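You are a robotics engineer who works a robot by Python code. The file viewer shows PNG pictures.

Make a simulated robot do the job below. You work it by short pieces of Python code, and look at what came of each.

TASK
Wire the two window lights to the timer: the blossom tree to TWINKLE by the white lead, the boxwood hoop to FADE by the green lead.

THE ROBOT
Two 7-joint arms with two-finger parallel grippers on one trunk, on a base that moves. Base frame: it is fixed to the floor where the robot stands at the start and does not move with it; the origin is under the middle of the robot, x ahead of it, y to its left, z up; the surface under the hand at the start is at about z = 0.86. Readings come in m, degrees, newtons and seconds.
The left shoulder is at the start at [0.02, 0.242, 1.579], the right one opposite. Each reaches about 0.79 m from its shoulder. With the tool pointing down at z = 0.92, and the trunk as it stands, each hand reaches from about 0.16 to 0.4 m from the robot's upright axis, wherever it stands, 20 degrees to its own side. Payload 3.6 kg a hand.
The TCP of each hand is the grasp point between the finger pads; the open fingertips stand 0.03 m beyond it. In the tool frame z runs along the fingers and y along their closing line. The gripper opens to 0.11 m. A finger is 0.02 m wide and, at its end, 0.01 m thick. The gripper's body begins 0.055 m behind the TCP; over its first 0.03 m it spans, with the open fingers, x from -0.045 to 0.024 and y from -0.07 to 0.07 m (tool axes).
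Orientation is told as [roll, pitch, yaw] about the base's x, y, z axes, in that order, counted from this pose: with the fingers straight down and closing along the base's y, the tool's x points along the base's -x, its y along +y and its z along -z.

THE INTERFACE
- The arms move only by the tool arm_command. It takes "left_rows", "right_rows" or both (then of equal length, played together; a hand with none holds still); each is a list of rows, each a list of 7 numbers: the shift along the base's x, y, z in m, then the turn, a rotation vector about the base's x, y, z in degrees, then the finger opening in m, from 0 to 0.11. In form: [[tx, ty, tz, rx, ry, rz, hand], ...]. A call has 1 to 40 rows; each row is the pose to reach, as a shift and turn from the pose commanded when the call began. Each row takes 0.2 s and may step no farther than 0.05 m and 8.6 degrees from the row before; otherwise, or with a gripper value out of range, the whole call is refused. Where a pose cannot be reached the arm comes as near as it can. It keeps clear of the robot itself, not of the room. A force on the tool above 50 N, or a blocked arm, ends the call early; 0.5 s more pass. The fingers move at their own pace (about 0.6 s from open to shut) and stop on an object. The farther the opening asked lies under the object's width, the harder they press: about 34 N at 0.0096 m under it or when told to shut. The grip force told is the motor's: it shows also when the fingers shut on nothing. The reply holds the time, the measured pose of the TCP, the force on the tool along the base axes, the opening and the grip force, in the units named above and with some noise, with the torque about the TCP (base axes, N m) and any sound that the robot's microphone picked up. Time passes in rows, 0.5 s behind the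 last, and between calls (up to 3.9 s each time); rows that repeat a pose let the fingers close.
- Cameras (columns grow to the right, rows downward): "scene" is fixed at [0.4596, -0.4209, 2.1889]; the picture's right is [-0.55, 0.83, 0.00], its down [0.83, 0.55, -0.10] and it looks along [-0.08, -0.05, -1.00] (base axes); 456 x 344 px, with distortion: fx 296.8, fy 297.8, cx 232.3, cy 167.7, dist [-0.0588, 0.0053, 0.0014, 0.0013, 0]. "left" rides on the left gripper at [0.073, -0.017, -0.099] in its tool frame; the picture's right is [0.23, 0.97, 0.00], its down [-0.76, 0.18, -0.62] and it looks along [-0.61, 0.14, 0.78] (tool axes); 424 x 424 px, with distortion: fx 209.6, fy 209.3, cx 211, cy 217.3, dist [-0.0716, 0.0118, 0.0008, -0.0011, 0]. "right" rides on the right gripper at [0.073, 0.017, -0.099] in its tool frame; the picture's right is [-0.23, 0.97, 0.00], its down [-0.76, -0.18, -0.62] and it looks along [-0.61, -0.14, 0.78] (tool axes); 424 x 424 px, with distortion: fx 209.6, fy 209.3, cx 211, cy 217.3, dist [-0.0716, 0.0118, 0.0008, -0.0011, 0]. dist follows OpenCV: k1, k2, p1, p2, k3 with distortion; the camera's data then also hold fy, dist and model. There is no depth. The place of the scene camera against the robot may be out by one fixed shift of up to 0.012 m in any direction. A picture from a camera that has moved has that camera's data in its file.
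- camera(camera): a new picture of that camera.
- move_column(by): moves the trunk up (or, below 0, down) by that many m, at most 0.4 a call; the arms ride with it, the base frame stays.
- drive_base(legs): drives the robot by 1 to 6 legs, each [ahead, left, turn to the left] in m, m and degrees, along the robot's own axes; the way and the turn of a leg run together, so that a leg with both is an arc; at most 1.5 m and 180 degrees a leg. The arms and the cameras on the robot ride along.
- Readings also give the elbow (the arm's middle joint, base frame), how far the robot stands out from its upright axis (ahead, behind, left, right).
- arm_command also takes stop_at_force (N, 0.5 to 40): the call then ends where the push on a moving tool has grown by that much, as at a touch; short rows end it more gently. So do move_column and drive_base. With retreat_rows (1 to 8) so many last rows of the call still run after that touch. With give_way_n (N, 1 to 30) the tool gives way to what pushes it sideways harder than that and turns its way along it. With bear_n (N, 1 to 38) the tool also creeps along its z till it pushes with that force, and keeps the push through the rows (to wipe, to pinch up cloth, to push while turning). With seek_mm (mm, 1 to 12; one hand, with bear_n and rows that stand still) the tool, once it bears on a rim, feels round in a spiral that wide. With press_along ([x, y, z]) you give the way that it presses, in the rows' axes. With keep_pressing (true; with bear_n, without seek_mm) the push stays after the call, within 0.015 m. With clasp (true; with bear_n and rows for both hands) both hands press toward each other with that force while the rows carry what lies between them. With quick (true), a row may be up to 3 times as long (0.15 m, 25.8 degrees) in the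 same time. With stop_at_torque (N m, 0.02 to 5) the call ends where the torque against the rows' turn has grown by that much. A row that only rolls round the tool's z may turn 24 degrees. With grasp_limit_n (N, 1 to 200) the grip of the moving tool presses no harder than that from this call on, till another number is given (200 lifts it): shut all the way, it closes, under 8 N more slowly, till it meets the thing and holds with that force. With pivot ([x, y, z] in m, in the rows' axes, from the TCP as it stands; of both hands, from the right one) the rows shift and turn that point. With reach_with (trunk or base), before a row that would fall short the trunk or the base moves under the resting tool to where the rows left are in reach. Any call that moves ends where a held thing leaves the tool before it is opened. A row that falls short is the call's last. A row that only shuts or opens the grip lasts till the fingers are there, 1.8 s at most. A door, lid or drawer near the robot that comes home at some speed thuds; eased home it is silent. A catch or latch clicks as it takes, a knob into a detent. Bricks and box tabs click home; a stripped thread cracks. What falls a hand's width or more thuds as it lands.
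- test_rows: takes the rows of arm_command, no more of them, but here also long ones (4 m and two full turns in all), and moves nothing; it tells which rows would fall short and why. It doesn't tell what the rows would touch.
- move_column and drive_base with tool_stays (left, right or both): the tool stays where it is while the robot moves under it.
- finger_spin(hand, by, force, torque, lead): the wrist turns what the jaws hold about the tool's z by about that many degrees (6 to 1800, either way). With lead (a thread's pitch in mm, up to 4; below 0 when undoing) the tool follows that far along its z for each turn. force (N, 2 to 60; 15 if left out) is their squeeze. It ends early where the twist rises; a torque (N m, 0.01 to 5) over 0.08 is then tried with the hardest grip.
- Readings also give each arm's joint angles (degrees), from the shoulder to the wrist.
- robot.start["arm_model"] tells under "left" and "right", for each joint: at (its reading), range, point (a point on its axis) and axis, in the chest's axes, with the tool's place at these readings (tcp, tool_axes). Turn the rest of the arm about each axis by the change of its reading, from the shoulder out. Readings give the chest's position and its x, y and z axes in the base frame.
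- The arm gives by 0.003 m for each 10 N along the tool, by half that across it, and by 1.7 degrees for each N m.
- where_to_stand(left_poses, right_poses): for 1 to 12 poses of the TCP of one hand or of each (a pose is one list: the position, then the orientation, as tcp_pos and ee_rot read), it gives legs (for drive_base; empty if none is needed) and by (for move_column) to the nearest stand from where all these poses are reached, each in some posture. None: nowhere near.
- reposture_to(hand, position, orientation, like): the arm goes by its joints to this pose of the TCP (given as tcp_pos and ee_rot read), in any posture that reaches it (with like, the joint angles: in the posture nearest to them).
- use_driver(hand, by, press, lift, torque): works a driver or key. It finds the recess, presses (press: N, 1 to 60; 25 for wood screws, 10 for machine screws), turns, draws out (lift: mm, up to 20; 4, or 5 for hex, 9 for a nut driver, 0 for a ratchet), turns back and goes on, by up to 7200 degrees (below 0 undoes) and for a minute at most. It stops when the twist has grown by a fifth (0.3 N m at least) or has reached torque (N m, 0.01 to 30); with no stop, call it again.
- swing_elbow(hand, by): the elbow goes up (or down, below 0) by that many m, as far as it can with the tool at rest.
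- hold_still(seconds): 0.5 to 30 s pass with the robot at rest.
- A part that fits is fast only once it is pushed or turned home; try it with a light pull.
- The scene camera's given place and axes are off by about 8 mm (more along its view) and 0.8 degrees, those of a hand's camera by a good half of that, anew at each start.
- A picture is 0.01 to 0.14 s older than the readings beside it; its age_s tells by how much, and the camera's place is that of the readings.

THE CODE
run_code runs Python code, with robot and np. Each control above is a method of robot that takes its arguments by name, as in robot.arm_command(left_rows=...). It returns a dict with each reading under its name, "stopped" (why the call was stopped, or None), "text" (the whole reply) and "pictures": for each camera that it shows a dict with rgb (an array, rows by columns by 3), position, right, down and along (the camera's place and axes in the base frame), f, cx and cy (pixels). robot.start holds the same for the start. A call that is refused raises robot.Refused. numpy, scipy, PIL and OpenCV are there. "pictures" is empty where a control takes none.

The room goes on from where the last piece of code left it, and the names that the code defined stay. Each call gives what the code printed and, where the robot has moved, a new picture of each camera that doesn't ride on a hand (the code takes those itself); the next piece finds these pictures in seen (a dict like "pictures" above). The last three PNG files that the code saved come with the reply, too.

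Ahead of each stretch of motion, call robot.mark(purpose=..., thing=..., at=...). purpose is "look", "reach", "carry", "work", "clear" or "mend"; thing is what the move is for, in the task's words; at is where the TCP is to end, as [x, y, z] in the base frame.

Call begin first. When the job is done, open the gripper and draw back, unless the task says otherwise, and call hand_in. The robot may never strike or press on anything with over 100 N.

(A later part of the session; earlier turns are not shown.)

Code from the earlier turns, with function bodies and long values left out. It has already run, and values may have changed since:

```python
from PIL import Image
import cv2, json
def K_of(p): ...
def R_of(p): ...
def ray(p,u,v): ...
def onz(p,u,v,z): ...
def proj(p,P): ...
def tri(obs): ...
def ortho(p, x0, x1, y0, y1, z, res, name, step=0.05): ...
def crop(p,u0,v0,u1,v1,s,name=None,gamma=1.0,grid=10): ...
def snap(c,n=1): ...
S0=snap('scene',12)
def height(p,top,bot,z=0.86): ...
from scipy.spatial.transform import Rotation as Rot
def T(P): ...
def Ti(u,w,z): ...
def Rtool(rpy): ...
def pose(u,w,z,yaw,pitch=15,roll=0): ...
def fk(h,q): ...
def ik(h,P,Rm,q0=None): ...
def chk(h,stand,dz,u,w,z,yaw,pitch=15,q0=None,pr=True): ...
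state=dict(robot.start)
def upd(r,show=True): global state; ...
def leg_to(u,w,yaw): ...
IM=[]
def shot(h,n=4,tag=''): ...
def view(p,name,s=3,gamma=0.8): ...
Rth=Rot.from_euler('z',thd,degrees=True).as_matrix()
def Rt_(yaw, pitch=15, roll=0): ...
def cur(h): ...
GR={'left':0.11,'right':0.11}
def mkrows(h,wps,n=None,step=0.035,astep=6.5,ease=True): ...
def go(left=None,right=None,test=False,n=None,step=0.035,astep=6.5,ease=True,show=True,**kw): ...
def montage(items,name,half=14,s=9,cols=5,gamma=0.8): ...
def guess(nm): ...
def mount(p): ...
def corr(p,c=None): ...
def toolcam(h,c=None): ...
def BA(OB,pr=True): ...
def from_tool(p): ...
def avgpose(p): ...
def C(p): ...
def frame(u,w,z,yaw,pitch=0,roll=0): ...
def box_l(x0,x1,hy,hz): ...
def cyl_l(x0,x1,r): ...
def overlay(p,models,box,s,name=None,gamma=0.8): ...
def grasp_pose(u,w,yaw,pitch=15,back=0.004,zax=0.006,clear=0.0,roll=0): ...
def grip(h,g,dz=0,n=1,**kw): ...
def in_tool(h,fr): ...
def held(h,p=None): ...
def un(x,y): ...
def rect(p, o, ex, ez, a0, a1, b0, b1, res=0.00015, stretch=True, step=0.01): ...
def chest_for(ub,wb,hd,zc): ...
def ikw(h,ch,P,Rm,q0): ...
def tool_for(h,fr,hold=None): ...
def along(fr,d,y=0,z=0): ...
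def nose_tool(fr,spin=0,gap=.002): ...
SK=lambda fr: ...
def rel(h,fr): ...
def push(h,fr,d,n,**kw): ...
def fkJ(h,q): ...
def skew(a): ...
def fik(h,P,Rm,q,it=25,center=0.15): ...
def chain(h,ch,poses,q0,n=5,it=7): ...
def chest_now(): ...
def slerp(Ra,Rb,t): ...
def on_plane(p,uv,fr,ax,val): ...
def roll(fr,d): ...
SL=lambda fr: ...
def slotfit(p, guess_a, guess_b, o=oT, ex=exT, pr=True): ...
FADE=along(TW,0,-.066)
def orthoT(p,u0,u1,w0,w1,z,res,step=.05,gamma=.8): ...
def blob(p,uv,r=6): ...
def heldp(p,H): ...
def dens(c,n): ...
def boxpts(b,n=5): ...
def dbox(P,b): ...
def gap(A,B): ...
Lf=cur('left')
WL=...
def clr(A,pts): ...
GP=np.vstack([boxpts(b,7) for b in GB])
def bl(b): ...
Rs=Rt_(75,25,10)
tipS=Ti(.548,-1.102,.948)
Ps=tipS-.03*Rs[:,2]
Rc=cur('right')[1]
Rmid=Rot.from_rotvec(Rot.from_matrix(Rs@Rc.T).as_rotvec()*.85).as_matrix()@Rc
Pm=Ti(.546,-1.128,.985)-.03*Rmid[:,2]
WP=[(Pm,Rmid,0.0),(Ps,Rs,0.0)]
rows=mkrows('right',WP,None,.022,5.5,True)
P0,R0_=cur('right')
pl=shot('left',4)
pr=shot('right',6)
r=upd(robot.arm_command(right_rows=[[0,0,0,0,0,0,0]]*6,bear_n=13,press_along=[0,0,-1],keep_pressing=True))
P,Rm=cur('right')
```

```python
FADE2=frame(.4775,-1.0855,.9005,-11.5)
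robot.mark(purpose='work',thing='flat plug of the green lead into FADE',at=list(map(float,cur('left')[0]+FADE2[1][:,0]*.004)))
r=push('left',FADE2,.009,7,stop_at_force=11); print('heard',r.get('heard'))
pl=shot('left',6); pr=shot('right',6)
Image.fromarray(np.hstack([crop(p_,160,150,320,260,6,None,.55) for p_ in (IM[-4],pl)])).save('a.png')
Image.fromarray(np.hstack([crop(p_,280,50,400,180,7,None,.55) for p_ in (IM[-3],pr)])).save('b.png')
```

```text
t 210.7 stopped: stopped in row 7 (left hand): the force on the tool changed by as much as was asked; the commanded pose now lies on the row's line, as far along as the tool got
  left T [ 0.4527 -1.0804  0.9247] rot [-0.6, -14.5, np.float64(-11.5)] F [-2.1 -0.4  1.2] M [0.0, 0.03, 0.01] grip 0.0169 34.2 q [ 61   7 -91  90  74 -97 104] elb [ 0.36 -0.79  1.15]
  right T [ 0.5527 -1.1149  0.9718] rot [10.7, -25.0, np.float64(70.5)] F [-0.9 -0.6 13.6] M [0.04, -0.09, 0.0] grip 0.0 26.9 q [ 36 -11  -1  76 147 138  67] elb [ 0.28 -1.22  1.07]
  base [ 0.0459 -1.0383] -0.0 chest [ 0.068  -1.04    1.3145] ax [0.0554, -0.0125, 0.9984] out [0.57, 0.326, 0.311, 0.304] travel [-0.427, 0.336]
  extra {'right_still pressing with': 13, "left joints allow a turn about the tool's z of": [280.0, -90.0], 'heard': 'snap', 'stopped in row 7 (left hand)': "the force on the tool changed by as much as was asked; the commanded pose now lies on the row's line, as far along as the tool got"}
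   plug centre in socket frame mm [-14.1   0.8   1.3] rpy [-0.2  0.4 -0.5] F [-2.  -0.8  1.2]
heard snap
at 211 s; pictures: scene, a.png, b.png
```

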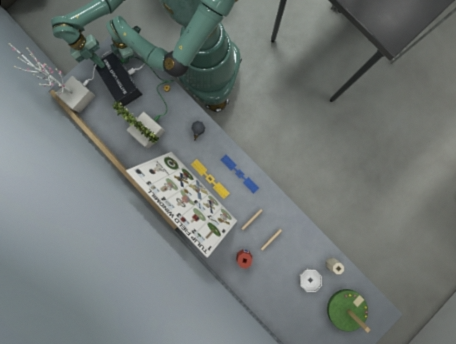

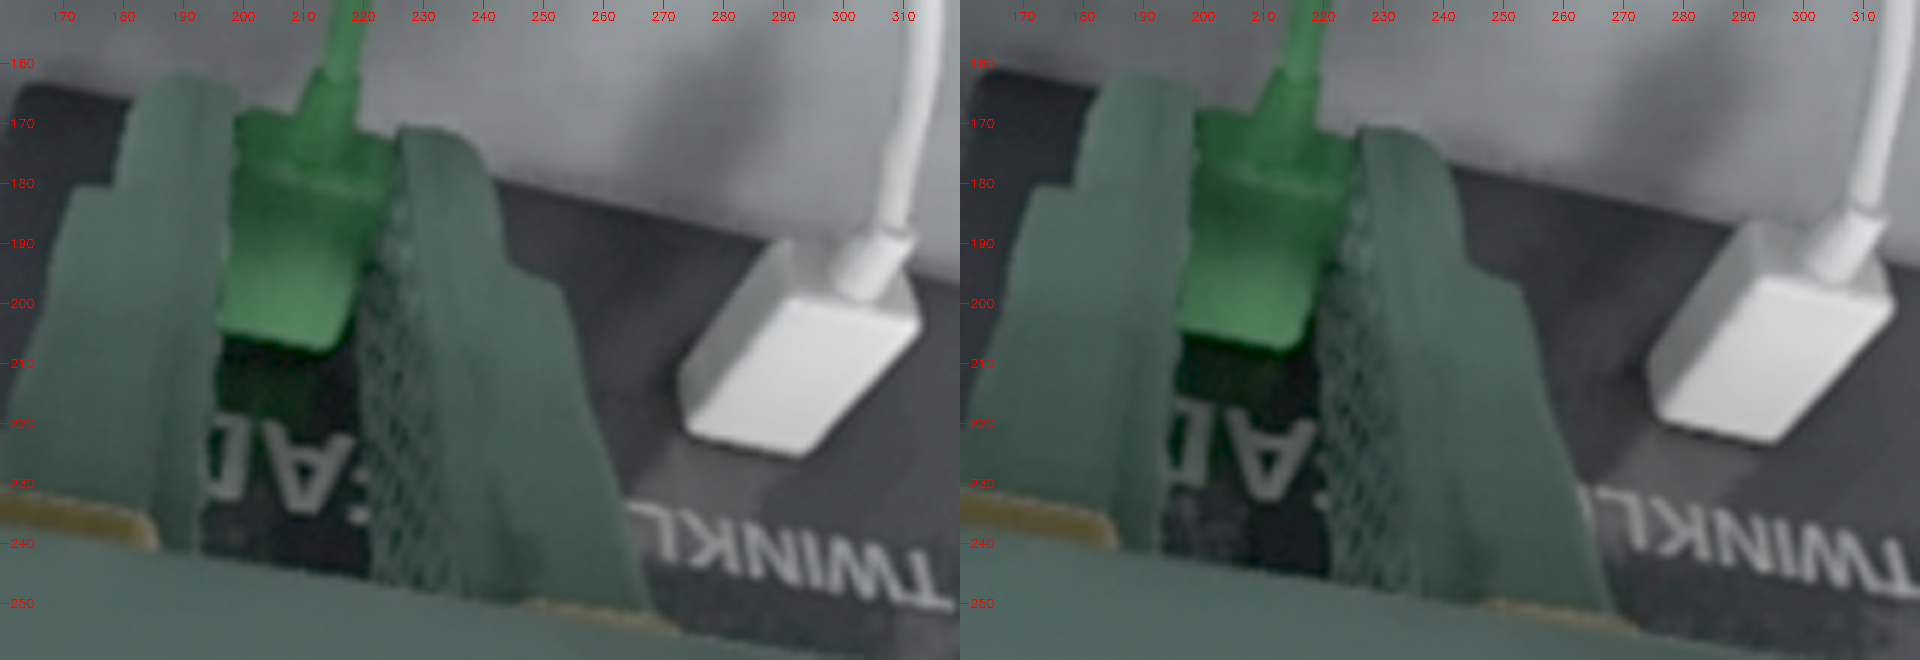

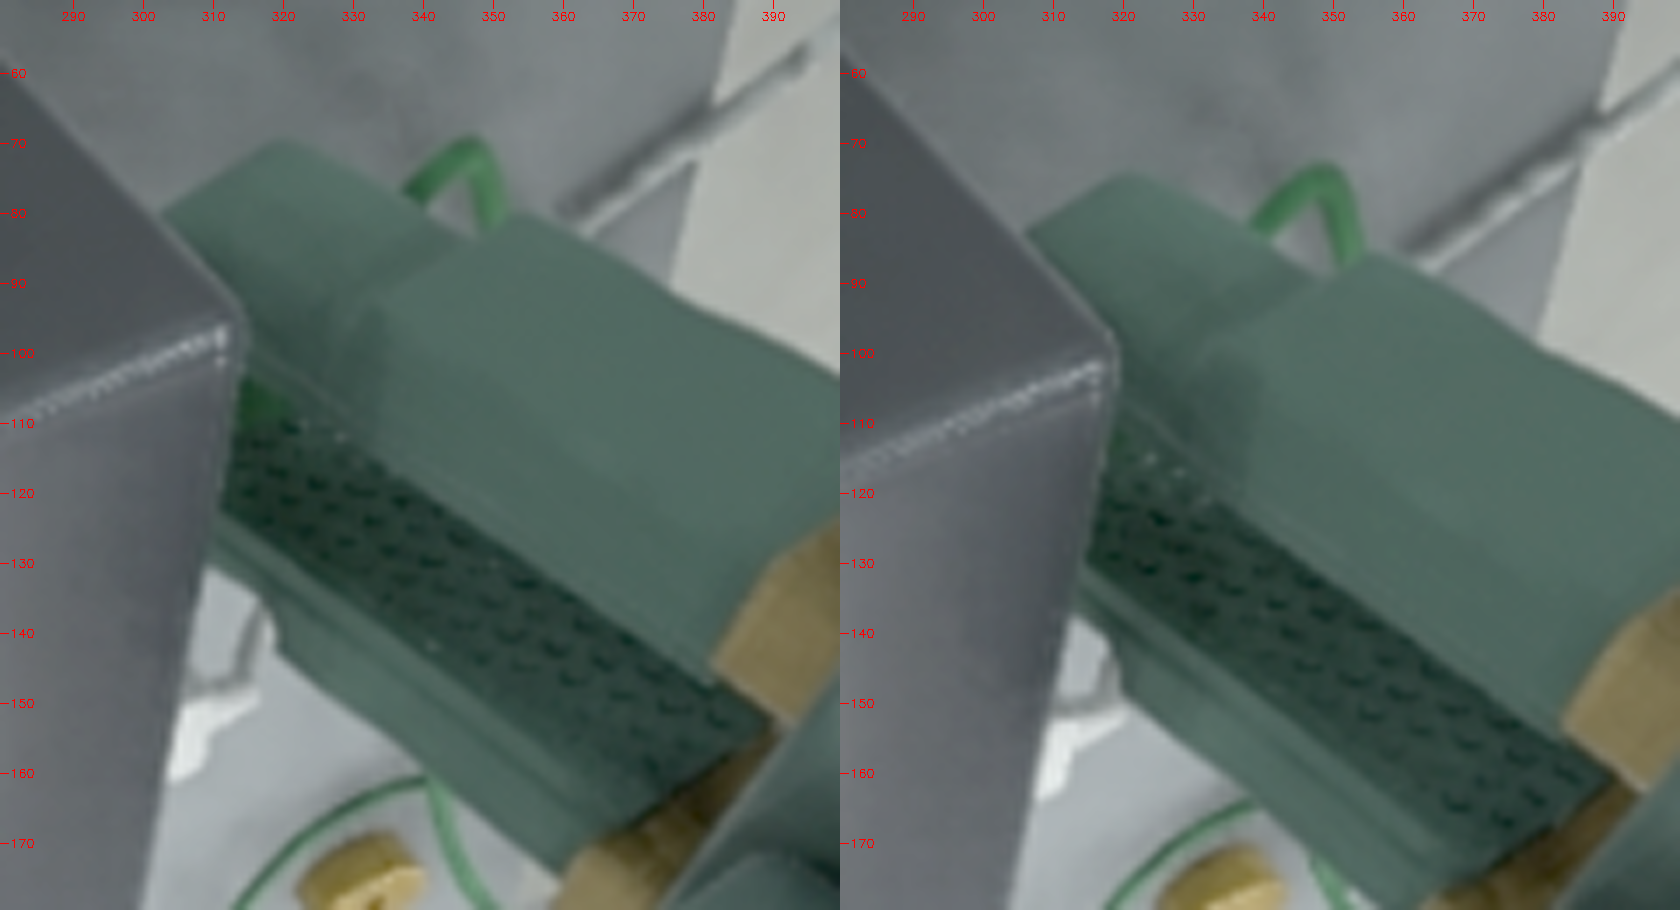

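```python
a=FADE2[1][:,0]
rows=[list(map(float,-a*d))+[0,0,0,0] for d in (.001,.002,.003,.003,.003,.003)]
r=upd(robot.arm_command(left_rows=rows)); rel('left',FADE2)
print('mean pull along axis',(FADE2[1].T@np.array(r['left_mean force'])).round(2),r.get('heard'))
pl2=shot('left',6)
Image.fromarray(np.hstack([crop(p_,160,150,320,260,6,None,.55) for p_ in (pl,pl2)])).save('a.png')
```

```text
t 212.0 stopped: None
  left T [ 0.4524 -1.0803  0.9244] rot [-0.5, -15.2, np.float64(-11.8)] F [ 2.7 -3.7  1. ] M [-0.05, 0.06, -0.07] grip 0.0169 33.8 q [ 61   8 -91  91  73 -97 104] elb [ 0.35 -0.78  1.15]
  right T [ 0.5528 -1.1149  0.9719] rot [10.8, -25.0, np.float64(70.5)] F [-0.3 -0.2 12.1] M [0.03, -0.07, 0.0] grip 0.0 26.5 q [ 36 -11  -1  77 147 138  67] elb [ 0.28 -1.22  1.07]
  base [ 0.0458 -1.0382] -0.0 chest [ 0.07   -1.0394  1.3141] ax [0.0563, -0.013, 0.9983] out [0.571, 0.326, 0.311, 0.304] travel [-0.427, 0.336]
  extra {'left_mean force': [1.99, -4.18, 0.27], 'right_mean force': [0.08, 0.03, 12.36], 'right_still pressing with': 13, "left joints allow a turn about the tool's z of": [280.0, -90.0]}
   plug centre in socket frame mm [-14.1   0.8   1.1] rpy [-0.1 -0.3 -0.8] F [ 3.4 -3.1  1. ]
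mean pull along axis [ 3.52 -3.    0.27] None
at 212 s; pictures: scene, a.png
```

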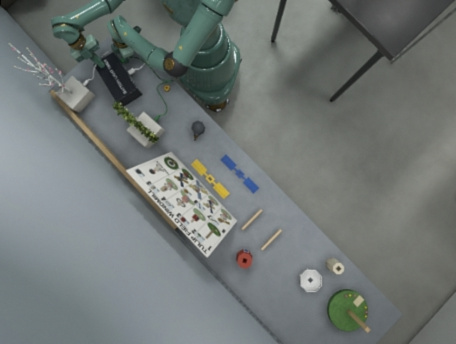

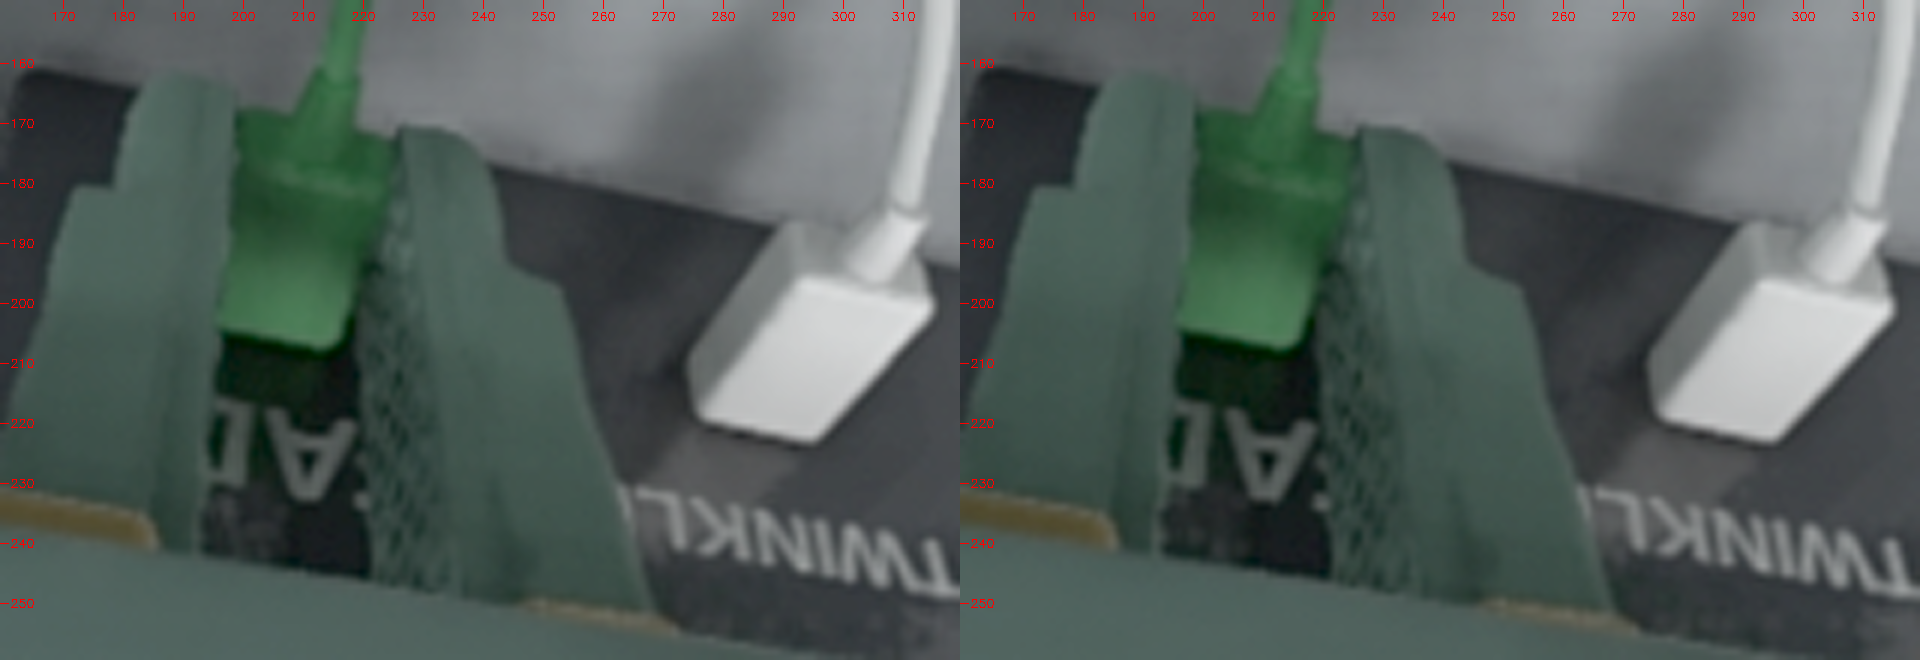

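```python
Pl,Rl=cur('left'); Pr,Rr_=cur('right')
LW=[(Pl+Ti(-.004,0,.045)-Ti(0,0,0),Rl,.04),(Ti(.405,-1.045,1.075),Rl,.06)]
RW=[(Pr+Ti(0,-.012,.04)-Ti(0,0,0),Rr_,.01),(Ti(.48,-1.235,1.085),Rt_(45,22,10),.06)]
N=max(len(mkrows('left',LW,None,.025)),len(mkrows('right',RW,None,.025)))
ra,rb=mkrows('left',LW,N,.025),mkrows('right',RW,N,.025); ok=True
for x,y in zip(ra,rb):
    A=(Pl+x[:3],Rot.from_rotvec(x[3:6],degrees=True).as_matrix()@Rl); B=(Pr+y[:3],Rot.from_rotvec(y[3:6],degrees=True).as_matrix()@Rr_)
    g=gap(A,B); um=((GP@B[1].T+B[0])@Rth)[:,0].max(); ok&=(g>.03)and(um<.622); print(round(g,3),round(um,3),np.round(clr(B,WL),3),round(y[6],3))
t=go(left=LW,right=RW,test=True,step=.025)
if ok and 'every row' in t:
    robot.mark(purpose='clear',thing='flat plug of the green lead and the timer',at=list(map(float,LW[-1][0])))
    rl_=list(map(float,a*.0015-FADE2[1][:,1]*.0008))+[0,0,0]
    r=upd(robot.arm_command(left_rows=[rl_+[0.0]]+[rl_+[.036]]*2)); GR['left']=.036
    if state['left_grip_width']>.03:
        r=go(left=LW,right=RW,step=.025)
        pl=shot('left',8); pr=shot('right',8); ps3=shot('scene',10)
        Image.fromarray(np.hstack([crop(pl,0,0,424,424,2,None,.8,50),crop(pr,0,0,424,424,2,None,.8,50)])).save('b.png')
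```

```text
0.042 0.617 [0.075 0.016] 0.003
0.046 0.617 [0.09 0.02] 0.006
0.049 0.617 [0.106 0.03 ] 0.011
0.052 0.614 [0.121 0.042] 0.016
0.056 0.608 [0.138 0.056] 0.022
0.063 0.598 [0.156 0.072] 0.029
0.073 0.585 [0.173 0.088] 0.036
0.081 0.571 [0.189 0.104] 0.043
0.091 0.556 [0.203 0.118] 0.05
0.103 0.541 [0.214 0.13 ] 0.055
0.113 0.529 [0.222 0.14 ] 0.06
11 rows: every row is in reach
t 212.9 stopped: None
  left T [ 0.4531 -1.0793  0.9243] rot [-0.5, -15.2, np.float64(-11.8)] F [-0.6 -0.6 -0.2] M [0.01, 0.0, -0.03] grip 0.0357 0.1 q [ 61   8 -91  91  73 -97 104] elb [ 0.35 -0.78  1.15]
  right T [ 0.5527 -1.1149  0.9719] rot [10.6, -24.9, np.float64(70.6)] F [ 0.8 -0.3 12.2] M [0.04, -0.06, 0.01] grip 0.0 26.3 q [ 36 -11  -1  77 147 138  67] elb [ 0.28 -1.22  1.07]
  base [ 0.0458 -1.0382] -0.0 chest [ 0.0691 -1.0379  1.3133] ax [0.056, -0.0126, 0.9983] out [0.57, 0.326, 0.311, 0.304] travel [-0.427, 0.336]
  extra {'left_mean force': [0.01, -0.08, 0.07], 'right_mean force': [1.13, -0.32, 11.81], 'right_still pressing with': 13, "left joints allow a turn about the tool's z of": [280.0, -90.0]}
t 215.6 stopped: None
  left T [ 0.4045 -1.0451  1.0758] rot [-0.5, -15.1, np.float64(-11.8)] F [-0.1 -0.1  0.5] M [-0.01, 0.01, -0.04] grip 0.0604 0.0 q [  80   15  -88  118  101 -115  128] elb [ 0.39 -0.75  1.24]
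  right T [ 0.4789 -1.2355  1.0802] rot [11.3, -21.6, np.float64(40.4)] F [-0.1 -0.2  0.8] M [0.01, -0.01, -0.01] grip 0.0598 0.0 q [ 30  19  -8 116 155 165  97] elb [ 0.25 -1.38  1.06]
  base [ 0.0458 -1.0382] -0.0 chest [ 0.0705 -1.0388  1.3138] ax [0.0566, -0.0129, 0.9983] out [0.478, 0.326, 0.35, 0.402] travel [-0.427, 0.336]
  extra {"left joints allow a turn about the tool's z of": [310.0, -40.0], "right joints allow a turn about the tool's z of": [70.0, -270.0]}
at 216 s; pictures: scene, b.png
```

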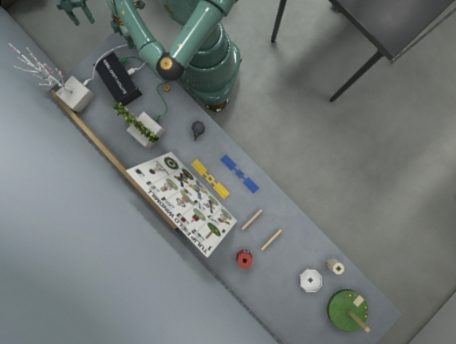

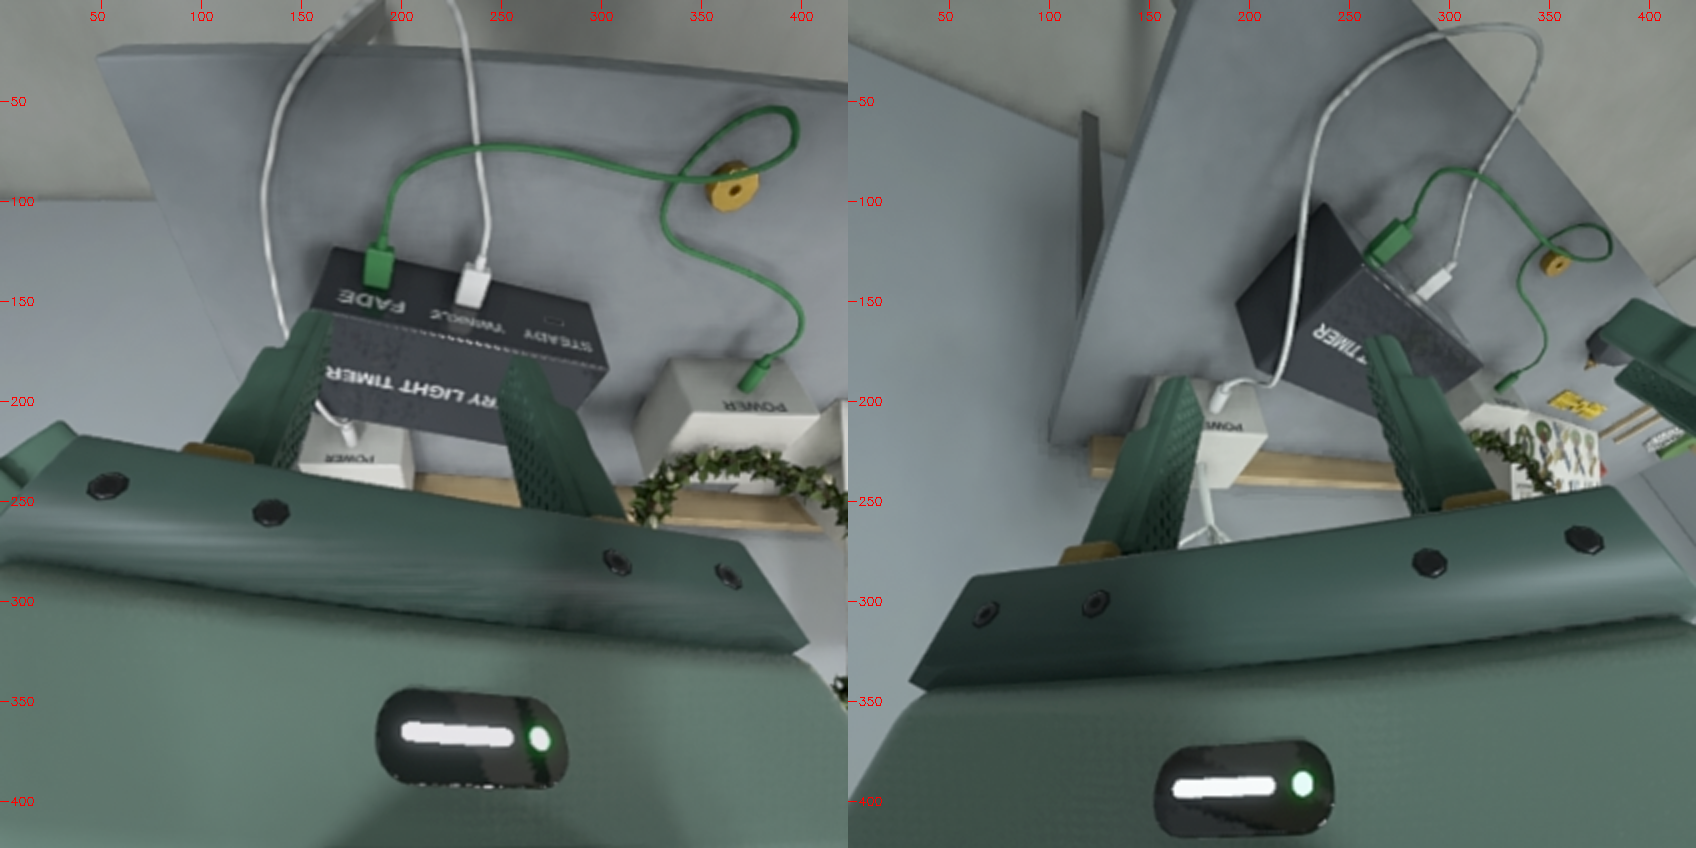

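```python
A=[crop(pl,150,105,310,185,6,None,.6,0),crop(pl,335,155,415,235,6,None,.7,0),crop(pr,155,170,235,250,6,None,.7,0)]
B=[crop(pr,240,90,320,170,6,None,.6,0),crop(pr,300,160,360,220,8,None,.7,0),crop(pl,145,190,205,250,8,None,.7,0),crop(pl,325,40,405,120,6,None,.7,0)]
Image.fromarray(np.vstack([np.hstack(A),np.hstack(B)])).save('a.png')
s0=S0 if isinstance(S0,dict) else {'rgb':S0}
Image.fromarray(np.hstack([crop(p_,0,20,240,230,4,None,.8,0) for p_ in (s0,ps3)])).save('b.png')
d=np.abs(s0['rgb'].astype(int)-ps3['rgb'].astype(int)).max(2)
Image.fromarray(cv2.resize(np.clip(d*4,0,255).astype(np.uint8),None,fx=3,fy=3,interpolation=cv2.INTER_NEAREST)).save('c.png')
```

```text
at 216 s; pictures: a.png, b.png, c.png
```

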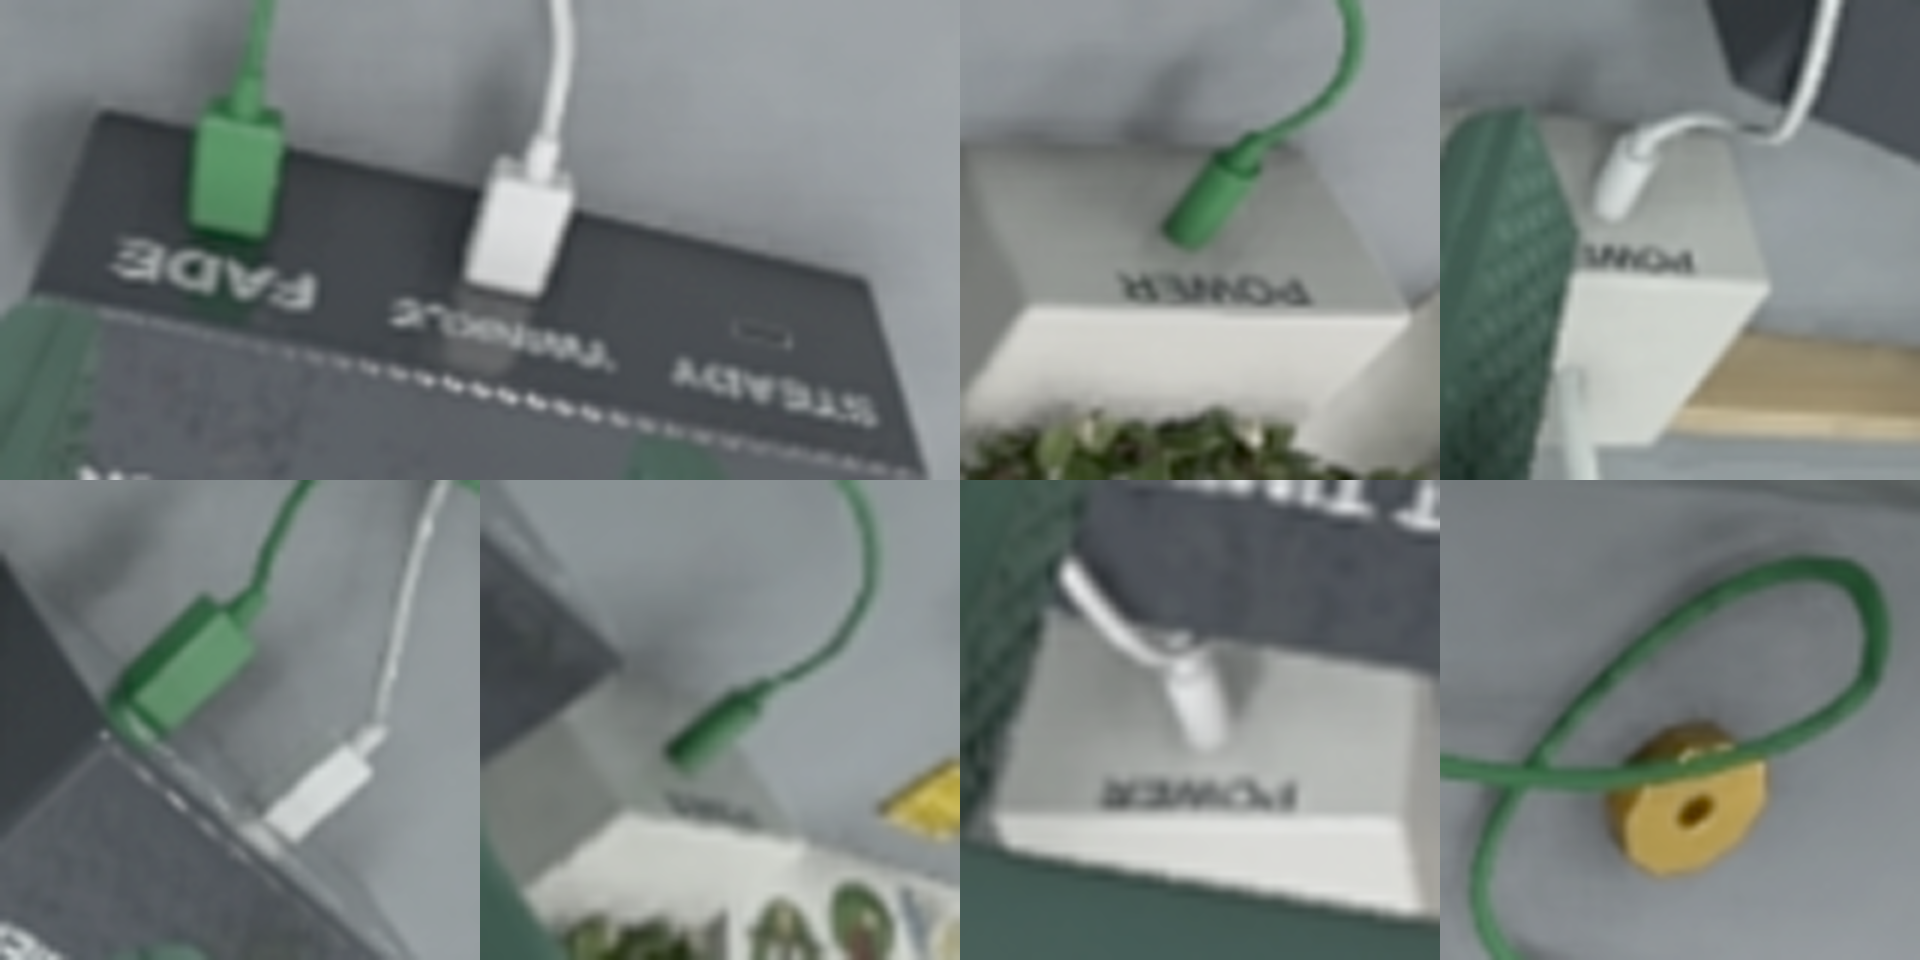

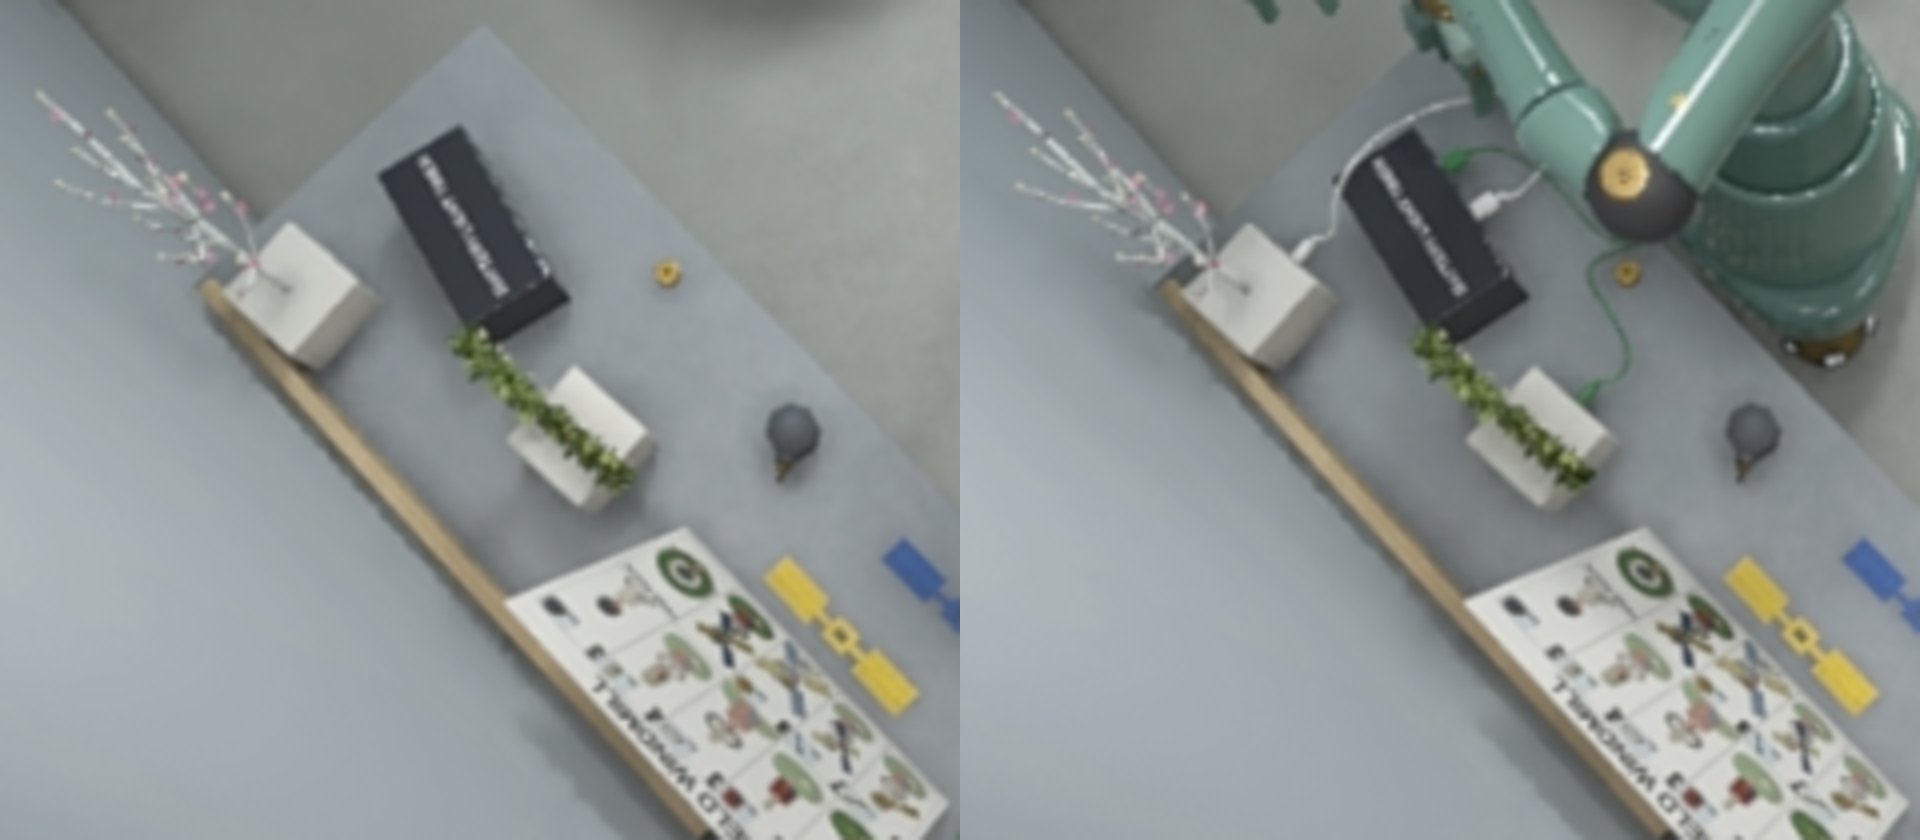

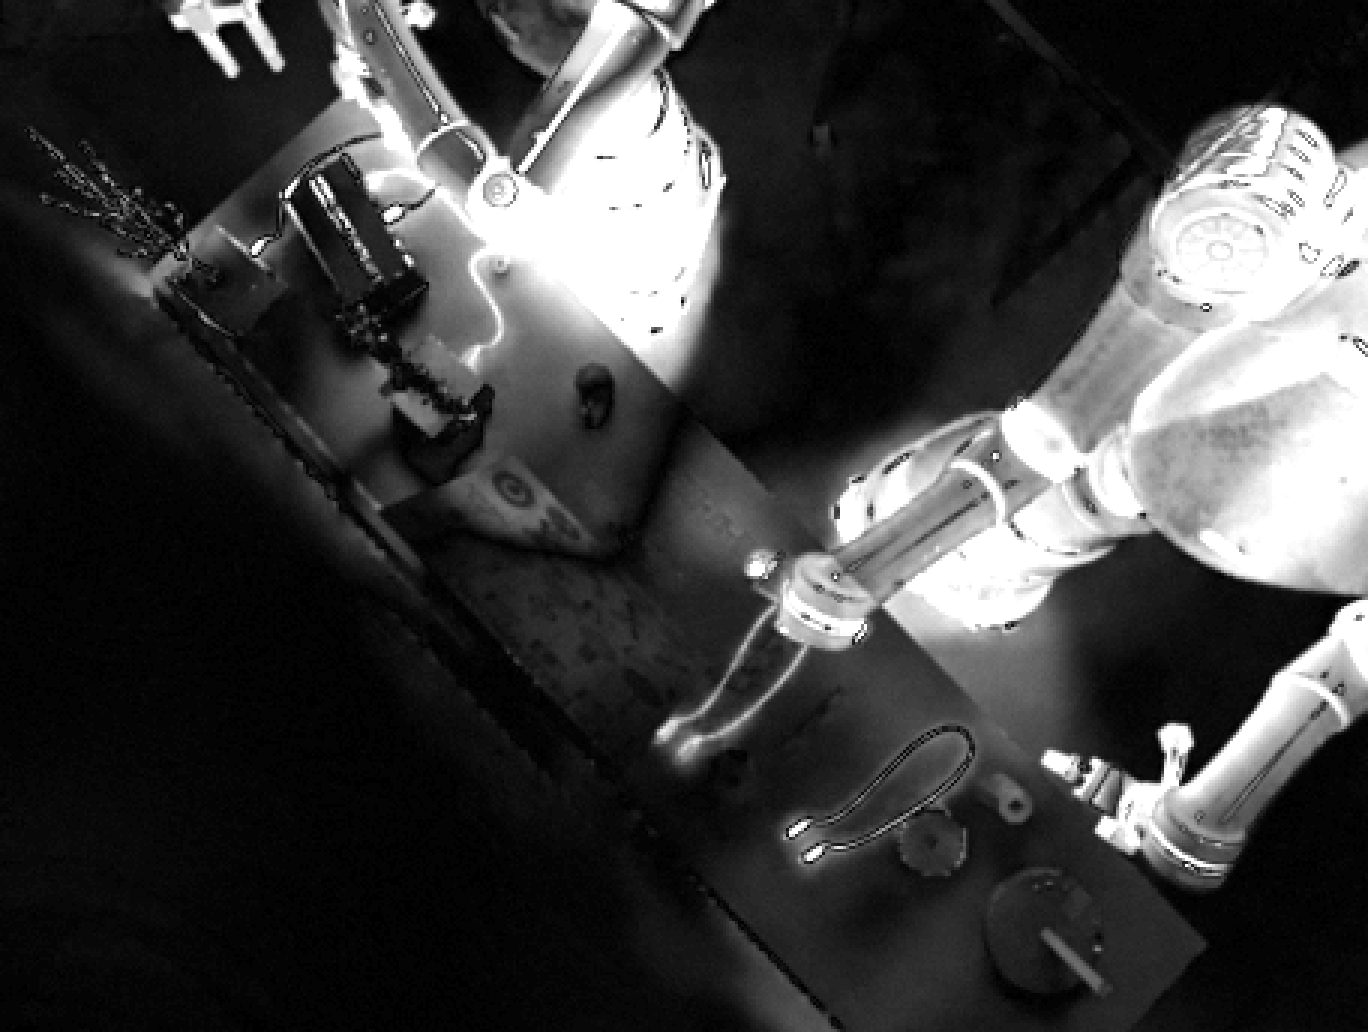

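Request:
hand_in()

```text
Handed in.
```

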